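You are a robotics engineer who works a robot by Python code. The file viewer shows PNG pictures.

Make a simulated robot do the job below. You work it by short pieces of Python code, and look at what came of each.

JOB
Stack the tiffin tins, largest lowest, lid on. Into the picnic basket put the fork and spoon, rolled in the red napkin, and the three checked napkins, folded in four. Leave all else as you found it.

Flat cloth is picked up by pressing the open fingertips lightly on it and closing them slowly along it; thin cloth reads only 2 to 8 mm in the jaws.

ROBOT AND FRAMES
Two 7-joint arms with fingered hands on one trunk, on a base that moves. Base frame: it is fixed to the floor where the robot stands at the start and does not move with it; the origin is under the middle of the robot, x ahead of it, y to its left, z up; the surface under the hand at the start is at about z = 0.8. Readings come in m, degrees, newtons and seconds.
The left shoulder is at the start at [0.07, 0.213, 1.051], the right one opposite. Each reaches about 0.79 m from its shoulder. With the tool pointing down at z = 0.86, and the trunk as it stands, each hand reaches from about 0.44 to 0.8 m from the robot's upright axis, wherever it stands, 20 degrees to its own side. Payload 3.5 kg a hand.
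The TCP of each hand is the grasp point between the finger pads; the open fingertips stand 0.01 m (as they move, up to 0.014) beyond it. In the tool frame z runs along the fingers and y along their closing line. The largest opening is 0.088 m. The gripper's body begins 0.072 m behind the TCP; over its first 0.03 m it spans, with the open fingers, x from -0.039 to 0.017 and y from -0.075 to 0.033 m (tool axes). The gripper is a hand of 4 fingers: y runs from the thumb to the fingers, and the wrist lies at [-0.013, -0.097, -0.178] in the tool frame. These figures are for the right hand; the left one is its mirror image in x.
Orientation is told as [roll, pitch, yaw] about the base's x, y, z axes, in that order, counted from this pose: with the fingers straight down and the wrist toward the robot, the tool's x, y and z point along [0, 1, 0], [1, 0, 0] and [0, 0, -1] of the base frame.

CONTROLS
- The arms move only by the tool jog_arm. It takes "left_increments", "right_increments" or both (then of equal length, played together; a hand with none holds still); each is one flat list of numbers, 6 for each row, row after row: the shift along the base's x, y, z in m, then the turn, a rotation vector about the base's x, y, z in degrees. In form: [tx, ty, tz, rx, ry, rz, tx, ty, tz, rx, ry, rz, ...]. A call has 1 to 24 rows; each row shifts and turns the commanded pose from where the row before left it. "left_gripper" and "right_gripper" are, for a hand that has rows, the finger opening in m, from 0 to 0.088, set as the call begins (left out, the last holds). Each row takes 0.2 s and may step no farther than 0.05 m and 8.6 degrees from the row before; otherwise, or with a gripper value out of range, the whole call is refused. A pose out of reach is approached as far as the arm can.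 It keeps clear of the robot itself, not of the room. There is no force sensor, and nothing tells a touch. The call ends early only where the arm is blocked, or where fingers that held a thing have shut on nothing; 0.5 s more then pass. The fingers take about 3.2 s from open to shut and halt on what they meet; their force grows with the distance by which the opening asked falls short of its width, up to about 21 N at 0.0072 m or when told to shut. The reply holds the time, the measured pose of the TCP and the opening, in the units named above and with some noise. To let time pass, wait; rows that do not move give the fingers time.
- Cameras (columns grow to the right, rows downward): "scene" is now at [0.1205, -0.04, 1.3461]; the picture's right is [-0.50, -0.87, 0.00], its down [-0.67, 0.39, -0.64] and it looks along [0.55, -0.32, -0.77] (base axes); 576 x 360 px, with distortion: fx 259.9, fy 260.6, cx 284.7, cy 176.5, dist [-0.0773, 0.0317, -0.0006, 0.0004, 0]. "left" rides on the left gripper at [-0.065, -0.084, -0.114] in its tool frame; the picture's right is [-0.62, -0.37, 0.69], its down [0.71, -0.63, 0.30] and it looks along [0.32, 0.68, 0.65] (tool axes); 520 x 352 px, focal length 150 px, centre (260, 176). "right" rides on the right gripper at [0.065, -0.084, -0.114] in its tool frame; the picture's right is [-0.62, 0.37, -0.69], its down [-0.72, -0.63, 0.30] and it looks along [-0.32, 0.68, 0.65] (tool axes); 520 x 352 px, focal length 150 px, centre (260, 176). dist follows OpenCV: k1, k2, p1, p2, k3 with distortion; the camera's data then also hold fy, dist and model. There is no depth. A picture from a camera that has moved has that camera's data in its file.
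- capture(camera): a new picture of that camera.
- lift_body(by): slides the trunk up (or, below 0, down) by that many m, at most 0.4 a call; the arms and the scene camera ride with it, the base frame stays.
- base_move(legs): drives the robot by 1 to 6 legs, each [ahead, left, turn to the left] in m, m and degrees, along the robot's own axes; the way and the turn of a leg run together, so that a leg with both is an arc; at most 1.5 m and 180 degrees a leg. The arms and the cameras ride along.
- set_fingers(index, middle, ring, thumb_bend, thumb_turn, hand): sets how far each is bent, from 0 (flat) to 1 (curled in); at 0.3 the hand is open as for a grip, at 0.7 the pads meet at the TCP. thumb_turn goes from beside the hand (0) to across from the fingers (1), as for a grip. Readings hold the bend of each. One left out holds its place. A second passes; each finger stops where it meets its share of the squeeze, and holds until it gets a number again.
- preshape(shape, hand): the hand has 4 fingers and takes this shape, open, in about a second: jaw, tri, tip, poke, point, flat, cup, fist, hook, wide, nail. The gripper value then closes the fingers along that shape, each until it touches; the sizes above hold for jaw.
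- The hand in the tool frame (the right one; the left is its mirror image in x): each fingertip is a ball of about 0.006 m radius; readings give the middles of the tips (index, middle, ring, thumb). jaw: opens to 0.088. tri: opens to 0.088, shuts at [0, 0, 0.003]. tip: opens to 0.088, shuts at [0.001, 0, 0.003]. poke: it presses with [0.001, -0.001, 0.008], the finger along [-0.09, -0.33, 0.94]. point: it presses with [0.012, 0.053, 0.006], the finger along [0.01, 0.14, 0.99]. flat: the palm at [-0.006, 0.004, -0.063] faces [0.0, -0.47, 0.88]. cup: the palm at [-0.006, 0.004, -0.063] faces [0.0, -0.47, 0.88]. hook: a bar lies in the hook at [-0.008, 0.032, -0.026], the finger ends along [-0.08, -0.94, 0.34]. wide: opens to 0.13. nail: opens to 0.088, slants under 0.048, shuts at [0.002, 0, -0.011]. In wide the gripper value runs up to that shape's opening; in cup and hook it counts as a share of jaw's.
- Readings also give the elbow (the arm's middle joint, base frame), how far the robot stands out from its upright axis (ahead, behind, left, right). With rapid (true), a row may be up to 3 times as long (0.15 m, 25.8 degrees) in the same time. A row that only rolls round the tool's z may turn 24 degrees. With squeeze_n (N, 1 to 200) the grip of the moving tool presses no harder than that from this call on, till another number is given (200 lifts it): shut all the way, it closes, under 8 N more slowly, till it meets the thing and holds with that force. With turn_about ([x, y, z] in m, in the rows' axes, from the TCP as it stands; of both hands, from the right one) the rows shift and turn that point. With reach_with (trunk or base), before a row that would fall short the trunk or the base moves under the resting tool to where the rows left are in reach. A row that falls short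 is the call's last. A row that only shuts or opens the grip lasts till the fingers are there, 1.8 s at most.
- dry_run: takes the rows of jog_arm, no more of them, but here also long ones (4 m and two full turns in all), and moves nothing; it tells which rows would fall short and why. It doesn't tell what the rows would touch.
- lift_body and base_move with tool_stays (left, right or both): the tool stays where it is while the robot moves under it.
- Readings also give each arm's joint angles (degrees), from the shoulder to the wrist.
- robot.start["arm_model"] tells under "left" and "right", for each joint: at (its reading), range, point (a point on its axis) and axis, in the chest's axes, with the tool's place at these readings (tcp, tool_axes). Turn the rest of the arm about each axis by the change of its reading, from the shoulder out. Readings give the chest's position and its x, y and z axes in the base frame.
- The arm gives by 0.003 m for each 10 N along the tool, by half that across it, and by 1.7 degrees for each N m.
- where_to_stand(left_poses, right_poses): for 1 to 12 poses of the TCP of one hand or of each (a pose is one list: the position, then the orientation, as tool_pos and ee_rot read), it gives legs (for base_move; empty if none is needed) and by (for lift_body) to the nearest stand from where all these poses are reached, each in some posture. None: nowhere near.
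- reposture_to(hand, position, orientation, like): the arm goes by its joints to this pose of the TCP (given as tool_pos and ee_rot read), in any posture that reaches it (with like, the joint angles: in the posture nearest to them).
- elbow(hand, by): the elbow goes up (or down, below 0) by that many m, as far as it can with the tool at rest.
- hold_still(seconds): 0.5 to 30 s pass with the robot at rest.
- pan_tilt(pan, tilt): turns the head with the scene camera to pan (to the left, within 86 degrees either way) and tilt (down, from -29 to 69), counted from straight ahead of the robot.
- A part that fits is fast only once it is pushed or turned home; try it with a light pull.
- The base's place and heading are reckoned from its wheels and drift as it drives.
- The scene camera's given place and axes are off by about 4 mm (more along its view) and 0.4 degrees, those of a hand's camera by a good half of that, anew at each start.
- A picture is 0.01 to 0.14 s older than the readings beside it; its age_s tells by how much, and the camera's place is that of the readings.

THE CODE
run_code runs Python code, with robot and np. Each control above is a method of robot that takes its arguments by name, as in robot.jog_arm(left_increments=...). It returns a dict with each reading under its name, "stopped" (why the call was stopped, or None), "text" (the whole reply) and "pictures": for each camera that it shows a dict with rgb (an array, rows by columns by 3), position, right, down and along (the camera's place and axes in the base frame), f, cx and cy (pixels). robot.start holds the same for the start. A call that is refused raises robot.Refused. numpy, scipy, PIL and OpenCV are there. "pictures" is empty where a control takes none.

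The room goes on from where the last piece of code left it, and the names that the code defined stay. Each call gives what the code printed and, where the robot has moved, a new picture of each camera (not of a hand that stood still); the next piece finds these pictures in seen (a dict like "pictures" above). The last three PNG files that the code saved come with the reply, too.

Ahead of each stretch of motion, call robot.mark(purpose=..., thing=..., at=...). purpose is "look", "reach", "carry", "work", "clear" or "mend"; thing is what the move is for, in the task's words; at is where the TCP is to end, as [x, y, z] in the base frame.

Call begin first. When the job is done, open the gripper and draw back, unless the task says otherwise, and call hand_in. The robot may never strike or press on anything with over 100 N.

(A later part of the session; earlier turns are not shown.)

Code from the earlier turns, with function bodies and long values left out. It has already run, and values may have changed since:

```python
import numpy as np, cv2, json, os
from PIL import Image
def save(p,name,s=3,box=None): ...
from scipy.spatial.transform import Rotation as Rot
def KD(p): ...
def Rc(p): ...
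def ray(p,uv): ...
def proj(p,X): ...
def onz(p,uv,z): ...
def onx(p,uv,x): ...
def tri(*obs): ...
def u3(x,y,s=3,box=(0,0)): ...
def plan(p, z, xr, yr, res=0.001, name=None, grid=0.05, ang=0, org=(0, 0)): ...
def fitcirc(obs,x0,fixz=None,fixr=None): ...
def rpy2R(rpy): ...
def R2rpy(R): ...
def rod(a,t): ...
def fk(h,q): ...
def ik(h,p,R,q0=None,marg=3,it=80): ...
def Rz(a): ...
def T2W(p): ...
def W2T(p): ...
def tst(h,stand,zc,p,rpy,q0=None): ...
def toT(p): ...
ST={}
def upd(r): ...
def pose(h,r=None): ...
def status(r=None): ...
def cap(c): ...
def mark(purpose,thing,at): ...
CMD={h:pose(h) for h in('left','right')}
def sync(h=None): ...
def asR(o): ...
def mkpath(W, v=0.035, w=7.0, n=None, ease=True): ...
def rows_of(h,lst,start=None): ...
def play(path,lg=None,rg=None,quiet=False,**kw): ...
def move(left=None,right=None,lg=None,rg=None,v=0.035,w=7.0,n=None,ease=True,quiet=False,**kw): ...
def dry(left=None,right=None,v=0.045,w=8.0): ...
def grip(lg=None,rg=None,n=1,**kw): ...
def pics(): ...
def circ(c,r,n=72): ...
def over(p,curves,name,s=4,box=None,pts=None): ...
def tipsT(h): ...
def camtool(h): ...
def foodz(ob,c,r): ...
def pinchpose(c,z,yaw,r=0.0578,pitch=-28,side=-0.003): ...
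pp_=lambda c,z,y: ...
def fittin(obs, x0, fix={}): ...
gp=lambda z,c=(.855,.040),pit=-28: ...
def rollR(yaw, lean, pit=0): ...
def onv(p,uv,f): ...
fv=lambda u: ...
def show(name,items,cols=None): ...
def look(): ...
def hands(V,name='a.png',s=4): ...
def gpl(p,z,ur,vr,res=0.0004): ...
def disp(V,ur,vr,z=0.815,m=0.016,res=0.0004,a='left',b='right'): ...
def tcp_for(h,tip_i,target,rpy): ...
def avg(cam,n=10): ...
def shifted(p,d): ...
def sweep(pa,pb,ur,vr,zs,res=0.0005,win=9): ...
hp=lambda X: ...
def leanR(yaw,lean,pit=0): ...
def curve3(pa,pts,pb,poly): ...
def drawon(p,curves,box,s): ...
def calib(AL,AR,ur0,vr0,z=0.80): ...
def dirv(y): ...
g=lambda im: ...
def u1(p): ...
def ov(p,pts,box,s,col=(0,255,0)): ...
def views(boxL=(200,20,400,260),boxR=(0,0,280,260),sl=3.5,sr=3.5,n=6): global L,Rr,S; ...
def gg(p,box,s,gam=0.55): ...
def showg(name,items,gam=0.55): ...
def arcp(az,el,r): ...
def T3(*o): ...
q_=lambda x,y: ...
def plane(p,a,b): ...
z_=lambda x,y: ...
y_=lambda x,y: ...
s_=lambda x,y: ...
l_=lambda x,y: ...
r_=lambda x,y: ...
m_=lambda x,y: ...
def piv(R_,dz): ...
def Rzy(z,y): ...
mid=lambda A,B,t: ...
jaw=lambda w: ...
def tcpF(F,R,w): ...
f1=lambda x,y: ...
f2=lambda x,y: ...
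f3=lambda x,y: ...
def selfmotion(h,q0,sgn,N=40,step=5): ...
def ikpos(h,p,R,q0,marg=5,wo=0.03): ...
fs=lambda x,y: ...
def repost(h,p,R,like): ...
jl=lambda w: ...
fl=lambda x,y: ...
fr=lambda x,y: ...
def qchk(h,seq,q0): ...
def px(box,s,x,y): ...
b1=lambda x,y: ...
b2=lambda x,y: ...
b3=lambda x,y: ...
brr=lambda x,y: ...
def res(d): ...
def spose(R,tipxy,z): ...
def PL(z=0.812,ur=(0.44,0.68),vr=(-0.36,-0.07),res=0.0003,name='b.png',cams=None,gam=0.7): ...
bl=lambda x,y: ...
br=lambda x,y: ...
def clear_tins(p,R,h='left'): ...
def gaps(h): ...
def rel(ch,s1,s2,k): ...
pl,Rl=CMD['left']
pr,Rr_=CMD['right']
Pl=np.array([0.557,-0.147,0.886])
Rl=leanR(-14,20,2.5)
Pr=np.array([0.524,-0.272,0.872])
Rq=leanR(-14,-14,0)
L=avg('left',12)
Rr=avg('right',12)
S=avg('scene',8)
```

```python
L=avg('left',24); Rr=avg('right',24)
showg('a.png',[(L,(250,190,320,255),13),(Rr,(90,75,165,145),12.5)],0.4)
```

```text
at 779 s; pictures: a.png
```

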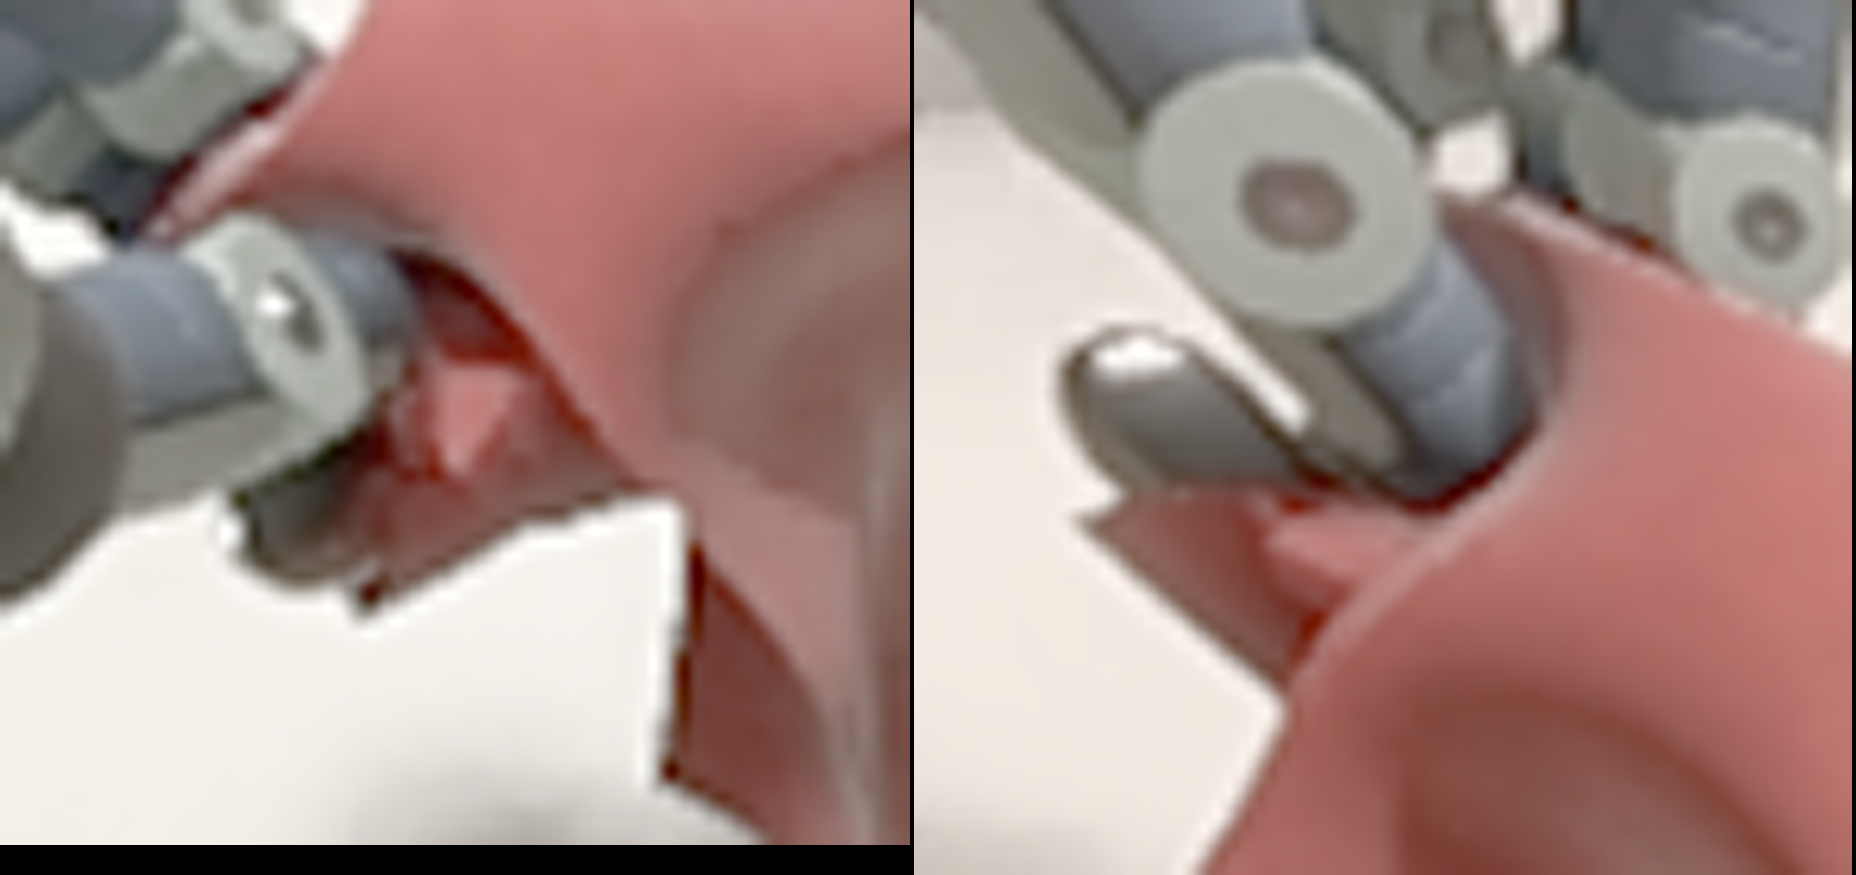

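```python
upd(robot.preshape(shape='jaw',hand='right'))
tt=np.array(ST['right_fingertips']);print(tt.round(4))
Rq=leanR(-20,-10,0);C=np.array([0.528,-0.249,0.8145])
print((C+(Rq@tt.T).T).round(4))
print((C+Rq@np.array([0.065,-0.084,-0.114])).round(3))
qchk('right',[(C,Rq)],ST['right_joint angles'])
move(right=[(C+np.array([0,-0.008,0.04]),leanR(-19,-12,0)),(C+np.array([0,-0.002,0.012]),Rq)],v=0.02)
L=avg('left',12); Rr=avg('right',12)
showg('c.png',[(L,(230,40,520,300),3.1),(Rr,(0,0,320,320),2.9)],0.55)
```

```text
[[ 0.0049  0.0499  0.0014]
 [-0.0087  0.0497  0.0031]
 [-0.0235  0.0425  0.0007]
 [ 0.0002 -0.0494  0.0015]]
[[ 0.5766 -0.2613  0.814 ]
 [ 0.572  -0.2735  0.8099]
 [ 0.5601 -0.2852  0.8097]
 [ 0.4817 -0.2317  0.8131]]
[ 0.464 -0.179  0.938]
[105.  -7.  42. 104.  55.  30.  43.] 0.0 [ 0.41 -0.38  1.23]
right rows 4 at [ 0.5275 -0.2512  0.8264] [  9.7   0.1 -19.8] w 0.0878 err [-0.5 -0.2 -0.1] 0.4 t 781.7
at 782 s; pictures: scene, right, c.png
```

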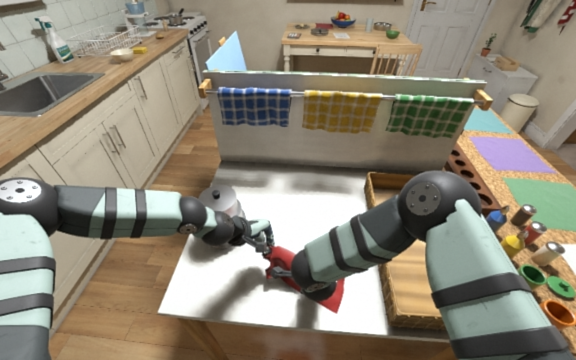

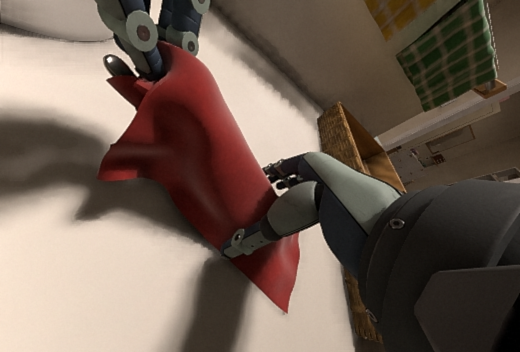

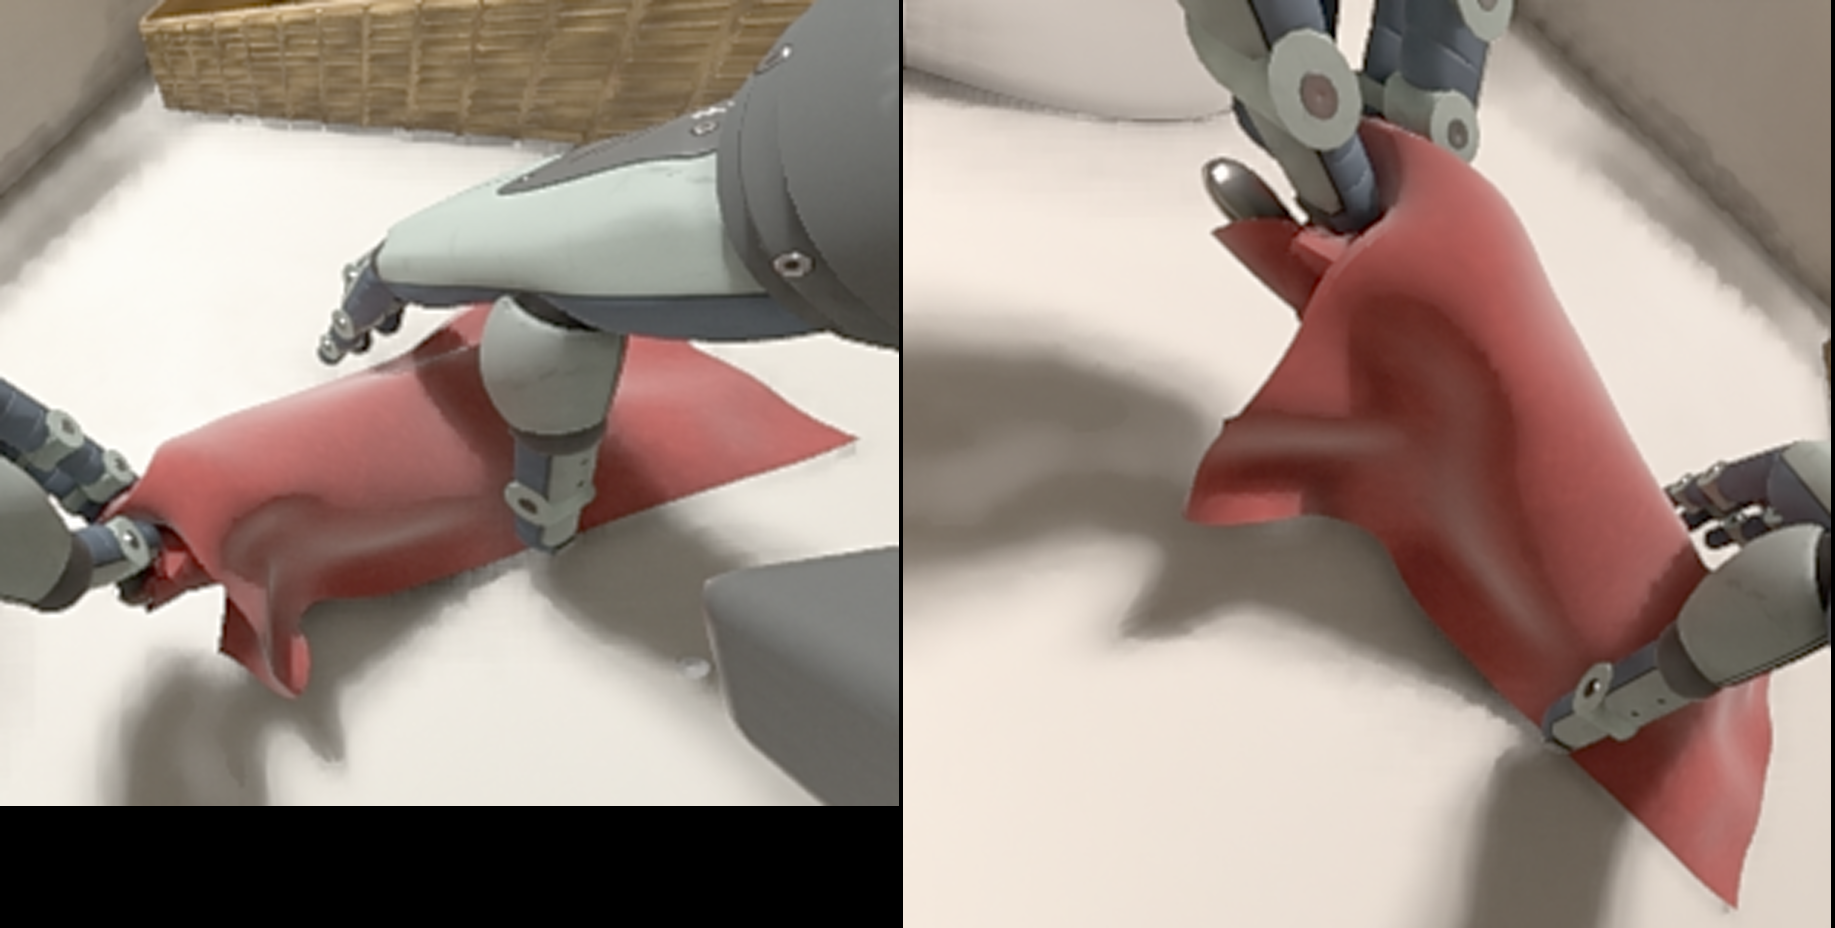

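```python
Rq=leanR(-20,-10,-2.5);C=np.array([0.522,-0.247,0.8135])
move(right=[(C+np.array([0,0,0.008]),Rq),(C,Rq)],n=3)
print(tipsT('right').round(4))
mark('work','fork and spoon in the red napkin',list(C))
move(right=[(C+np.array([0.002,-0.001,0.0005]),Rq)],rg=0.042,n=8,ease=False,squeeze_n=3)
print(tipsT('right').round(4))
L=avg('left',12); Rr=avg('right',12)
showg('c.png',[(L,(230,40,520,300),3.1),(Rr,(0,0,320,320),2.9)],0.55)
```

```text
right rows 3 at [ 0.5217 -0.2481  0.8136] [  9.8  -2.1 -20.3] w 0.0878 err [-0.3 -1.1  0.1] 0.4 t 782.7
[[ 0.5702 -0.2607  0.8149]
 [ 0.5656 -0.273   0.8109]
 [ 0.5606 -0.2868  0.8115]
 [ 0.4756 -0.2306  0.8103]]
right rows 8 at [ 0.5232 -0.2488  0.8144] [  9.9  -2.5 -20.2] w 0.0322 err [-0.8 -0.8  0.4] 0.3 t 785.4
[[ 0.5457 -0.2515  0.8121]
 [ 0.5424 -0.2644  0.8112]
 [ 0.5322 -0.2762  0.8121]
 [ 0.5013 -0.2401  0.8102]]
at 785 s; pictures: scene, right, c.png
```

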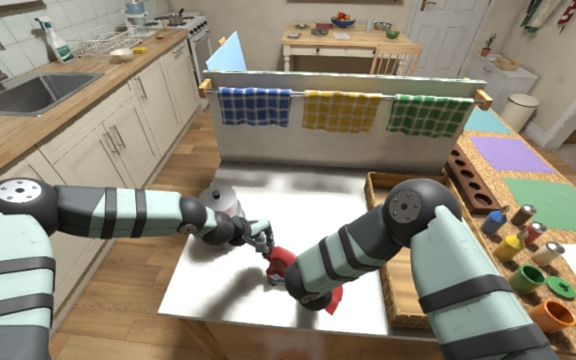

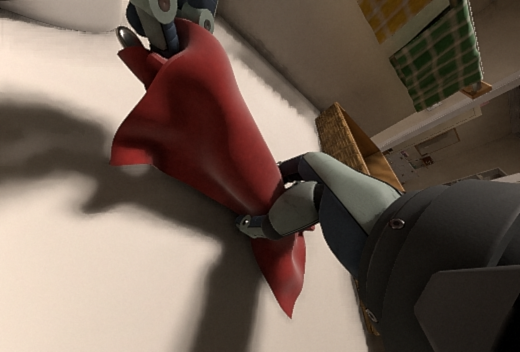

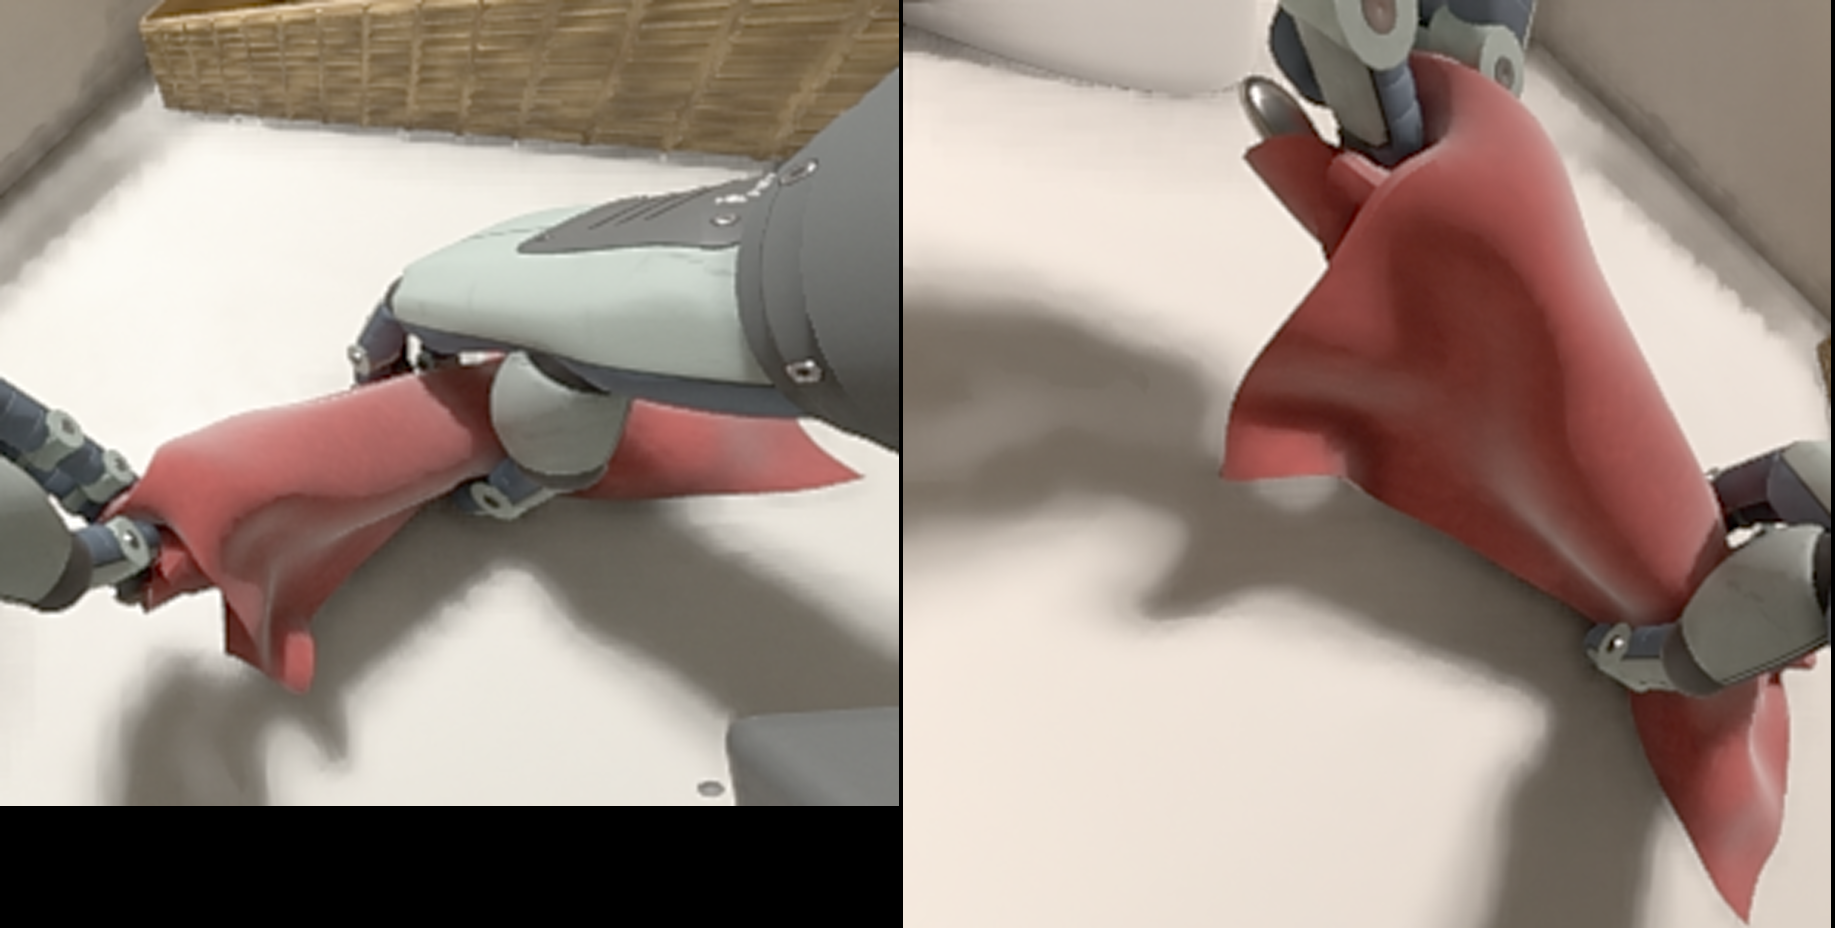

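```python
p,R=CMD['right']
move(right=[(p+np.array([0,0,0.0003]),R)],rg=0.0,n=8,ease=False,squeeze_n=3)
print(tipsT('right').round(4),gaps('right'))
L=avg('left',12); Rr=avg('right',12)
showg('c.png',[(L,(230,40,520,300),3.1),(Rr,(60,0,360,340),2.9)],0.5)
```

```text
right rows 8 at [ 0.5232 -0.2489  0.8146] [  9.9  -2.5 -20.2] w 0.0269 err [-0.8 -0.9  0.3] 0.3 t 787.2
[[ 0.5421 -0.2499  0.8127]
 [ 0.5389 -0.2638  0.8109]
 [ 0.5303 -0.2755  0.81  ]
 [ 0.5054 -0.2425  0.8113]] (array([0.0255, 0.0277, 0.0294]), array([[ 0.005 ,  0.018 ,  0.0036],
       [-0.0092,  0.0197,  0.003 ],
       [-0.0231,  0.0156,  0.0013],
       [-0.0006, -0.0191,  0.0024]]))
at 787 s; pictures: scene, right, c.png
```

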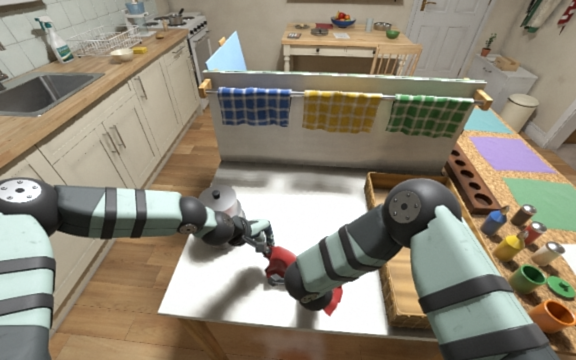

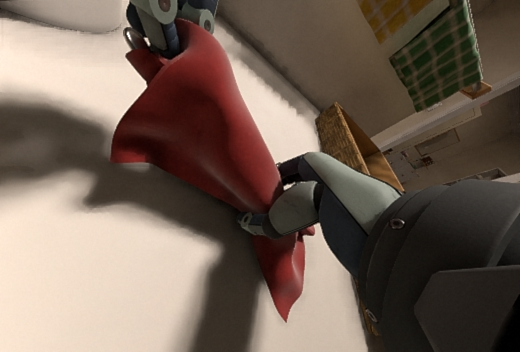

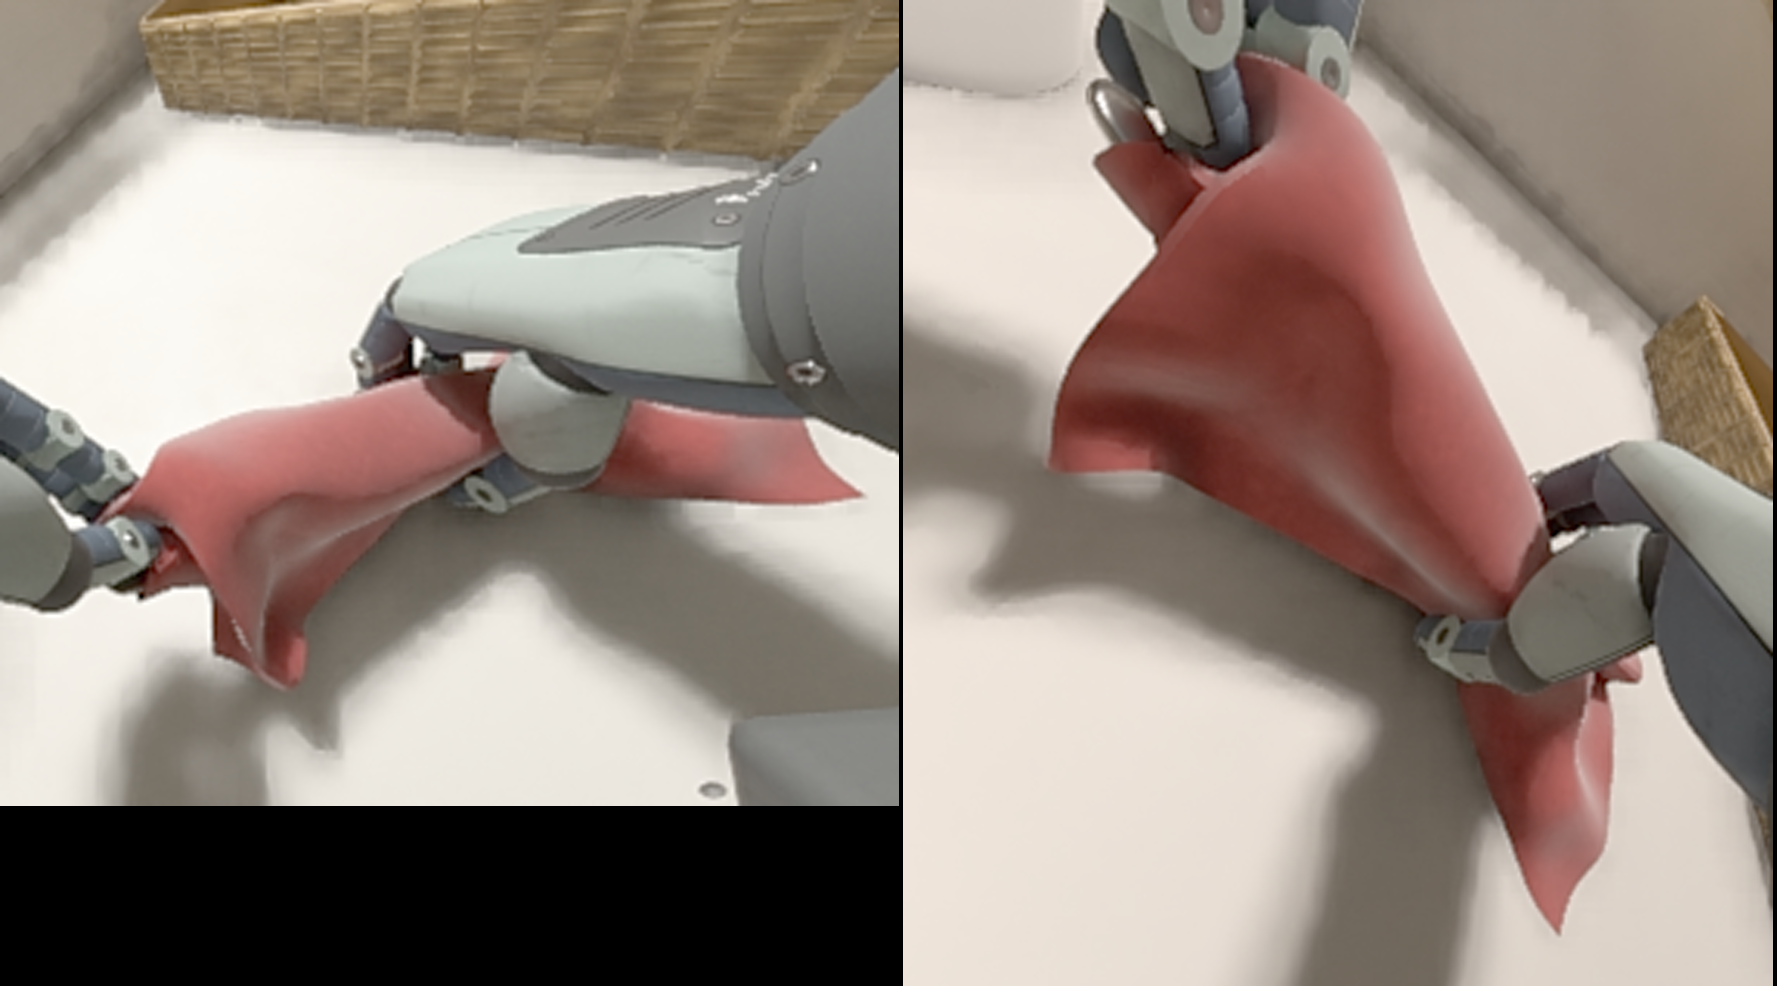

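```python
for k,v in ST.items():
    if k not in('pictures','text'): print(k,v)
print(ST['text'][:1500])
S=avg('scene',10)
showg('a.png',[(S,(350,150,576,360),5)],0.8)
```

```text
stopped None
clock 787.2
left_tool_pos [0.5231, -0.2404, 0.8844]
left_ee_rot [-19.9, 2.5, -24.9]
left_width 0.0
left_shape jaw
left_bend [0.71, 0.71, 0.72, 0.65, 1.0]
left_fingertips [[-0.0064, 0.0008, 0.0029], [0.0079, 0.0018, 0.0044], [0.0231, -0.002, -0.0007], [0.0005, -0.0114, 0.0015]]
left_joint angles [107.0, 37.2, 51.0, 110.0, 24.0, 15.1, -32.2]
left_elbow [0.3871, 0.0828, 1.225]
right_tool_pos [0.4709, -0.3376, 0.8146]
right_ee_rot [9.9, -2.5, -30.4]
right_width 0.0269
right_shape jaw
right_bend [0.59, 0.58, 0.61, 0.57, 1.0]
right_fingertips [[0.005, 0.018, 0.0036], [-0.0092, 0.0197, 0.003], [-0.0231, 0.0156, 0.0013], [-0.0006, -0.0191, 0.0024]]
right_joint angles [105.3, -9.1, 41.9, 106.0, 58.8, 33.0, 48.6]
right_elbow [0.3342, -0.4371, 1.2261]
right joints allow a turn about the tool's z of [20.0, -240.0]
trunk travel left (down, up) [-0.733, 0.107]
robot x, y, heading [0.0134, -0.2325, -10.3]
stands out [0.55, 0.26, 0.45, 0.27]
chest position [0.0166, -0.2287, 1.1701]
chest axes [[0.9838, -0.1792, -0.0036], [0.1792, 0.9838, -0.001], [0.0037, 0.0003, 1.0]]
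head pan, tilt [5.0, 42.1]
clock: 787.2
left_tool_pos: [0.5231, -0.2404, 0.8844]
left_ee_rot: [-19.9, 2.5, -24.9]
left_width: 0.0
left_shape: jaw
left_bend: [0.71, 0.71, 0.72, 0.65, 1.0]
left_fingertips: [[-0.0064, 0.0008, 0.0029], [0.0079, 0.0018, 0.0044], [0.0231, -0.002, -0.0007], [0.0005, -0.0114, 0.0015]]
left_joint angles: [107.0, 37.2, 51.0, 110.0, 24.0, 15.1, -32.2]
left_elbow: [0.3871, 0.0828, 1.225]
right_tool_pos: [0.4709, -0.3376, 0.8146]
right_ee_rot: [9.9, -2.5, -30.4]
right_width: 0.0269
right_shape: jaw
right_bend: [0.59, 0.58, 0.61, 0.57, 1.0]
right_fingertips: [[0.005, 0.018, 0.0036], [-0.0092, 0.0197, 0.003], [-0.0231, 0.0156, 0.0013], [-0.0006, -0.0191, 0.0024]]
right_joint angles: [105.3, -9.1, 41.9, 106.0, 58.8, 33.0, 48.6]
right_elbow: [0.3342, -0.4371, 1.2261]
right joints allow a turn about the tool's z of: [20.0, -240.0]
trunk travel left (down, up): [-0.733, 0.107]
robot x, y, heading: [0.0134, -0.2325, -10.3]
stands out: [0.55, 0.26, 0.45, 0.27]
chest position: [0.0166, -0.2287, 1.1701]
chest axes: [[0.9838, -0.1792, -0.0036], [0.1792, 0.9838, -0.001], [0.0037, 0.0003, 1.0]]
head pan, tilt: [5.0, 42.1]
at 787 s; pictures: a.png
```

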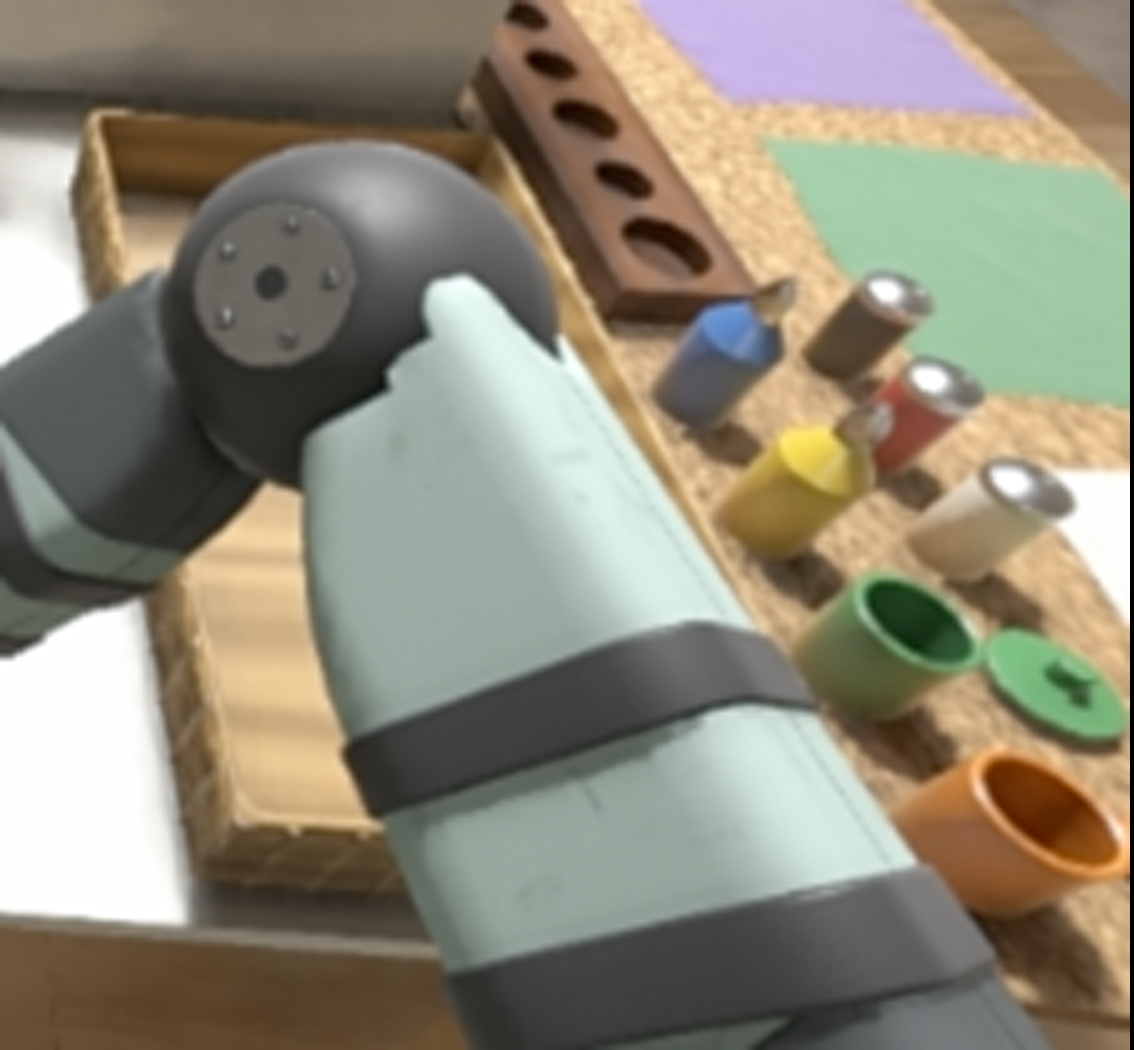

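```python
G0={h:(CMD[h][0].copy(),CMD[h][1].copy()) for h in('left','right')}
ax=np.array([np.cos(np.radians(-20)),np.sin(np.radians(-20)),0])
cc=G0['right'][0]+np.array([0,0,0.015])
def rigid(d,tilt=0,yaw=0):
    Rg=Rot.from_euler('z',yaw,degrees=True).as_matrix()@Rot.from_rotvec(-ax*np.radians(tilt)).as_matrix()
    return {h:(cc+np.array(d)+Rg@(G0[h][0]-cc),Rg@G0[h][1]) for h in G0}
def mv2(ws,**kw): return move(left=[w['left'] for w in ws],right=[w['right'] for w in ws],**kw)
w=rigid([0,0,0.025],4);print(w['left'][0],R2rpy(w['left'][1]),w['right'][0],R2rpy(w['right'][1]))
mark('carry','fork and spoon in the red napkin',list(w['right'][0]))
mv2([w],n=7)
print(gaps('right'))
L=avg('left',12); Rr=avg('right',12)
showg('c.png',[(L,(230,40,520,300),3.1),(Rr,(60,0,360,340),2.9)],0.5)
```

```text
[ 0.5583 -0.1435  0.9035] [-24.0058   2.7018 -15.0313] [ 0.5236 -0.249   0.8393] [  6.0057  -2.4863 -20.2615]
left rows 7 at [ 0.5583 -0.1404  0.9022] [-24.    2.8 -15.2] w 0.0 err [ 0.   3.2 -1.3] 0.2 t 789.1
right rows 7 at [ 0.5226 -0.25    0.8393] [  5.8  -2.5 -20. ] w 0.0203 err [-1. -1. -0.] 0.3 t 789.1
(array([0.0172, 0.0199, 0.0241]), array([[ 0.0063,  0.0147,  0.003 ],
       [-0.0092,  0.0162,  0.0025],
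       [-0.0241,  0.0119, -0.0001],
       [ 0.001 , -0.014 ,  0.002 ]]))
at 789 s; pictures: scene, right, left, c.png
```

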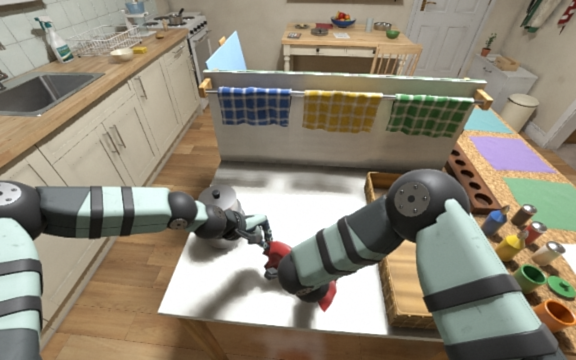

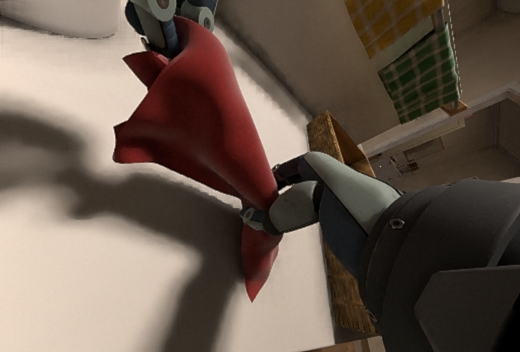

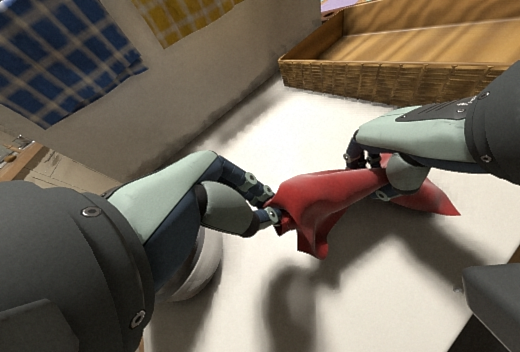

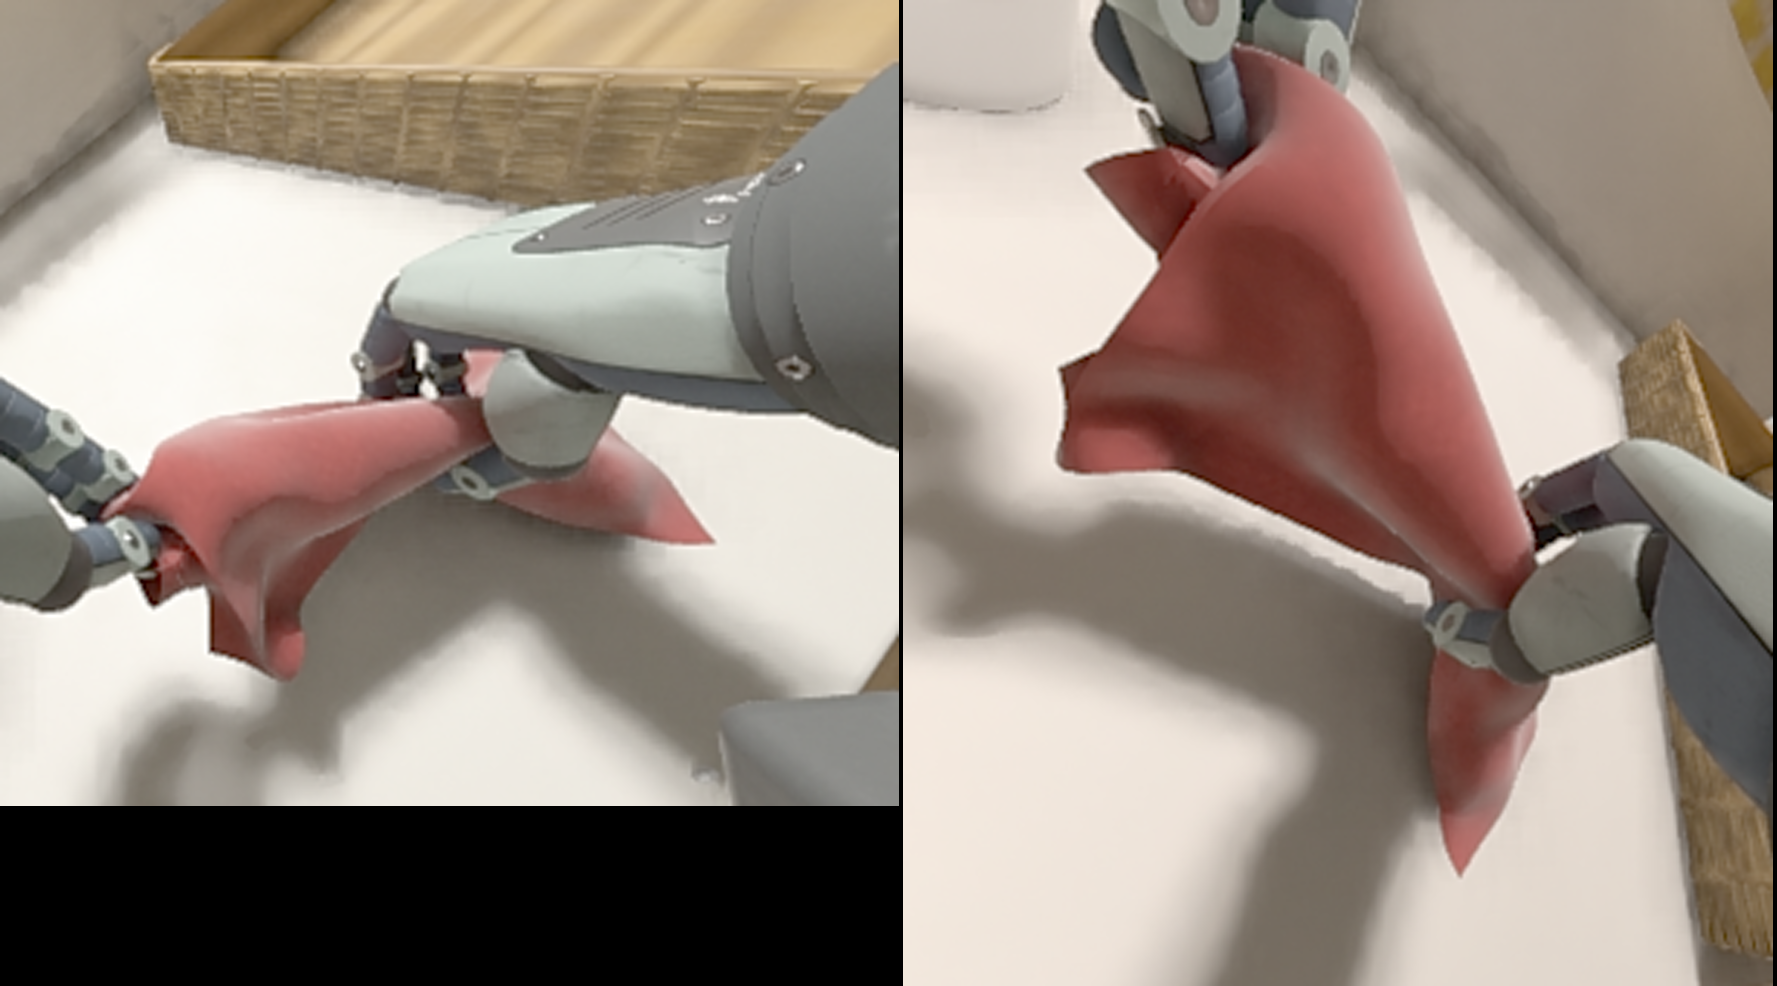

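```python
upd(robot.hold_still(seconds=0.8));print(gaps('right'))
L=avg('left',16); Rr=avg('right',16);S=avg('scene',12)
showg('a.png',[(L,(330,130,480,250),7),(Rr,(200,150,320,320),6)],0.45)
showg('c.png',[(S,(240,220,380,330),10)],0.7)
print(tri((L,(460,214.5)),(Rr,(252,302))))
```

```text
(array([0.0135, 0.0158, 0.0191]), array([[ 0.0048,  0.0128,  0.0029],
       [-0.0096,  0.0139,  0.0023],
       [-0.0226,  0.0092,  0.0017],
       [-0.0001, -0.0122,  0.0022]]))
(array([ 0.4466, -0.2447,  0.8656]), [0.0025, 0.0025])
at 790 s; pictures: scene, right, a.png, c.png
```

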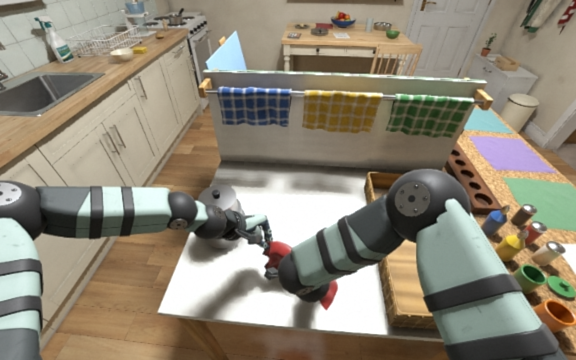

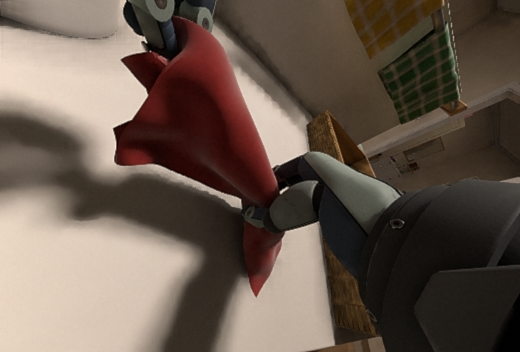

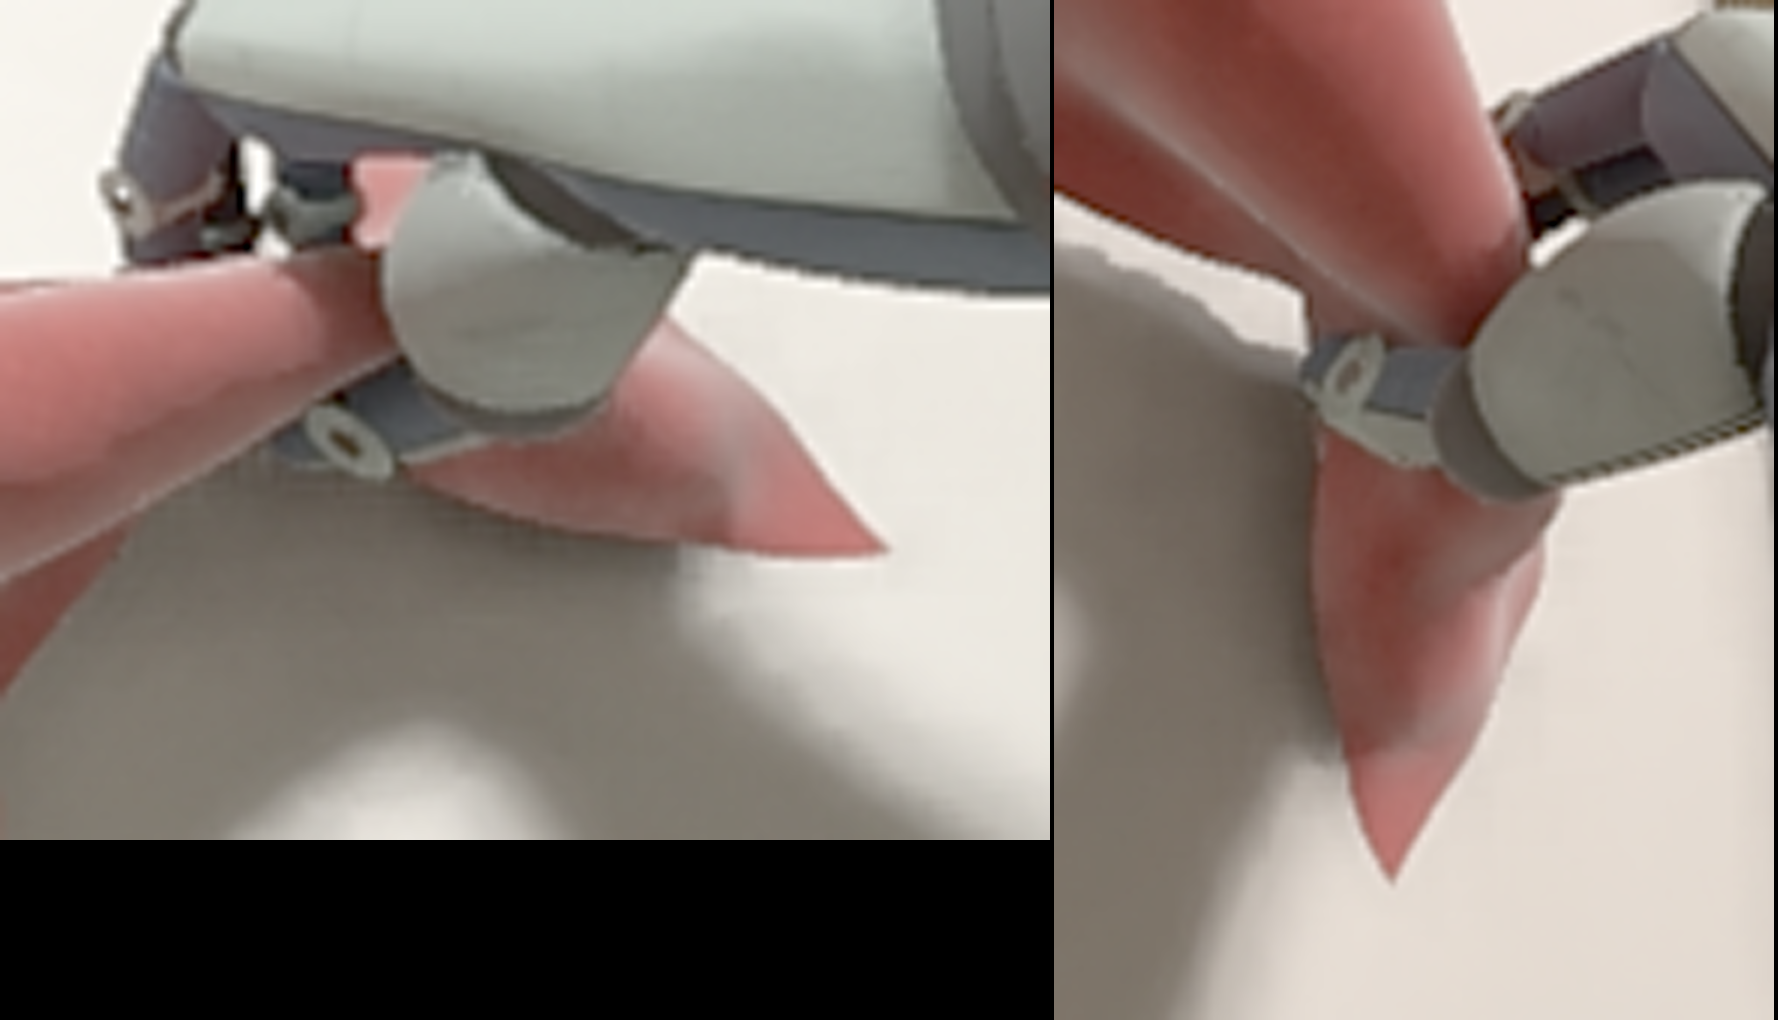

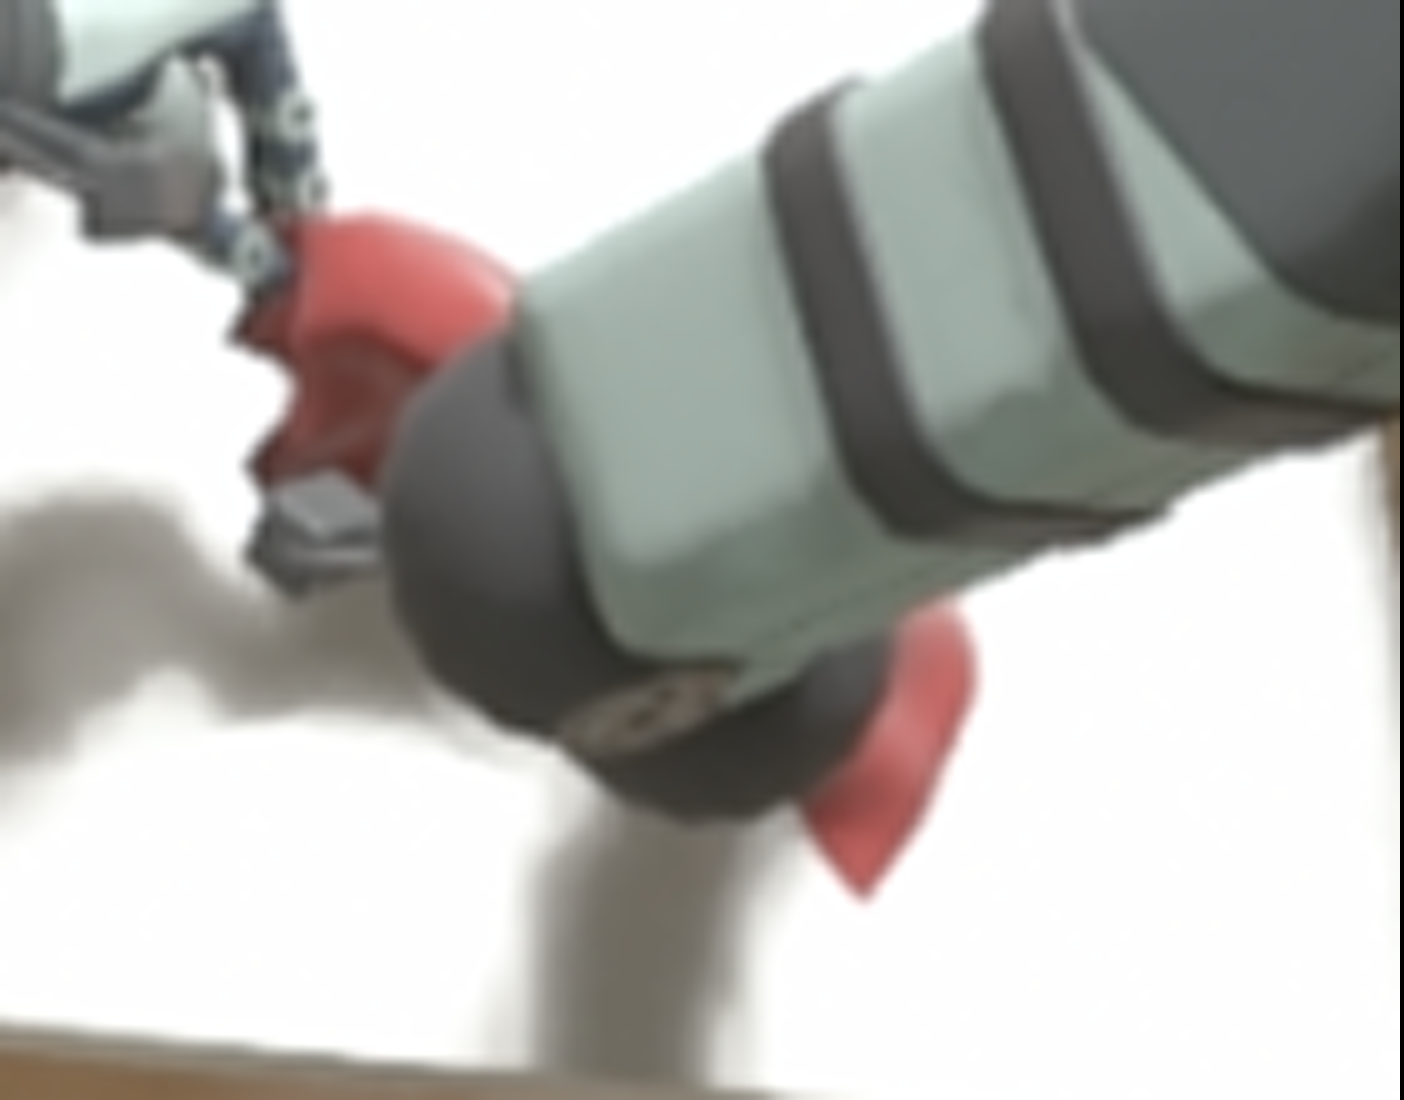

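```python
Ls=shifted(L,[0.0082,-0.0009,0])
print(tri((Ls,(457.1,208.6)),(Rr,(256.5,296.7)),(S,(326.5,310))))
print(tri((Ls,(457.1,208.6)),(S,(326.5,310))),tri((Rr,(256.5,296.7)),(S,(326.5,310))))
print(L['position'],Rr['position'])
print(tipsT('right'))
# draw the straight line from the left pinch pocket to the table at the right end
im=[]
for p,box,s in[(Ls,(240,120,480,280),3.8),(Rr,(100,0,330,320),3.2)]:
    a=gg(p,box,s,0.5).copy()
    for (A,B,col) in[(np.array([0.555,-0.135,0.885]),np.array([0.505,-0.30,0.806]),(0,255,0)),(np.array([0.555,-0.135,0.885]),np.array([0.505,-0.30,0.826]),(0,255,255))]:
        for t in np.linspace(0,1,11):
            uv=np.ravel(proj(p,A+t*(B-A)));cv2.circle(a,(int((uv[0]-box[0])*s),int((uv[1]-box[1])*s)),4,col,-1)
    for t in tipsT('right'):
        uv=np.ravel(proj(p,t));cv2.circle(a,(int((uv[0]-box[0])*s),int((uv[1]-box[1])*s)),6,(0,0,255),2)
    im.append(a)
H=max(i.shape[0] for i in im);Image.fromarray(np.hstack([np.pad(i,((0,H-i.shape[0]),(0,4),(0,0))) for i in im])).save('a.png')
```

```text
(array([ 0.4456, -0.2972,  0.8022]), [0.0019, 0.0009, 0.0012])
(array([ 0.4451, -0.297 ,  0.8025]), [0.0015, 0.0015]) (array([ 0.4466, -0.2981,  0.8015]), [0.0002, 0.0002])
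[ 0.4801 -0.1331  1.0356] [ 0.4572 -0.1704  0.9567]
[[ 0.5373 -0.2501  0.8376]
 [ 0.5334 -0.264   0.8367]
 [ 0.5246 -0.2746  0.8358]
 [ 0.5121 -0.2462  0.8367]]
at 790 s; pictures: a.png
```

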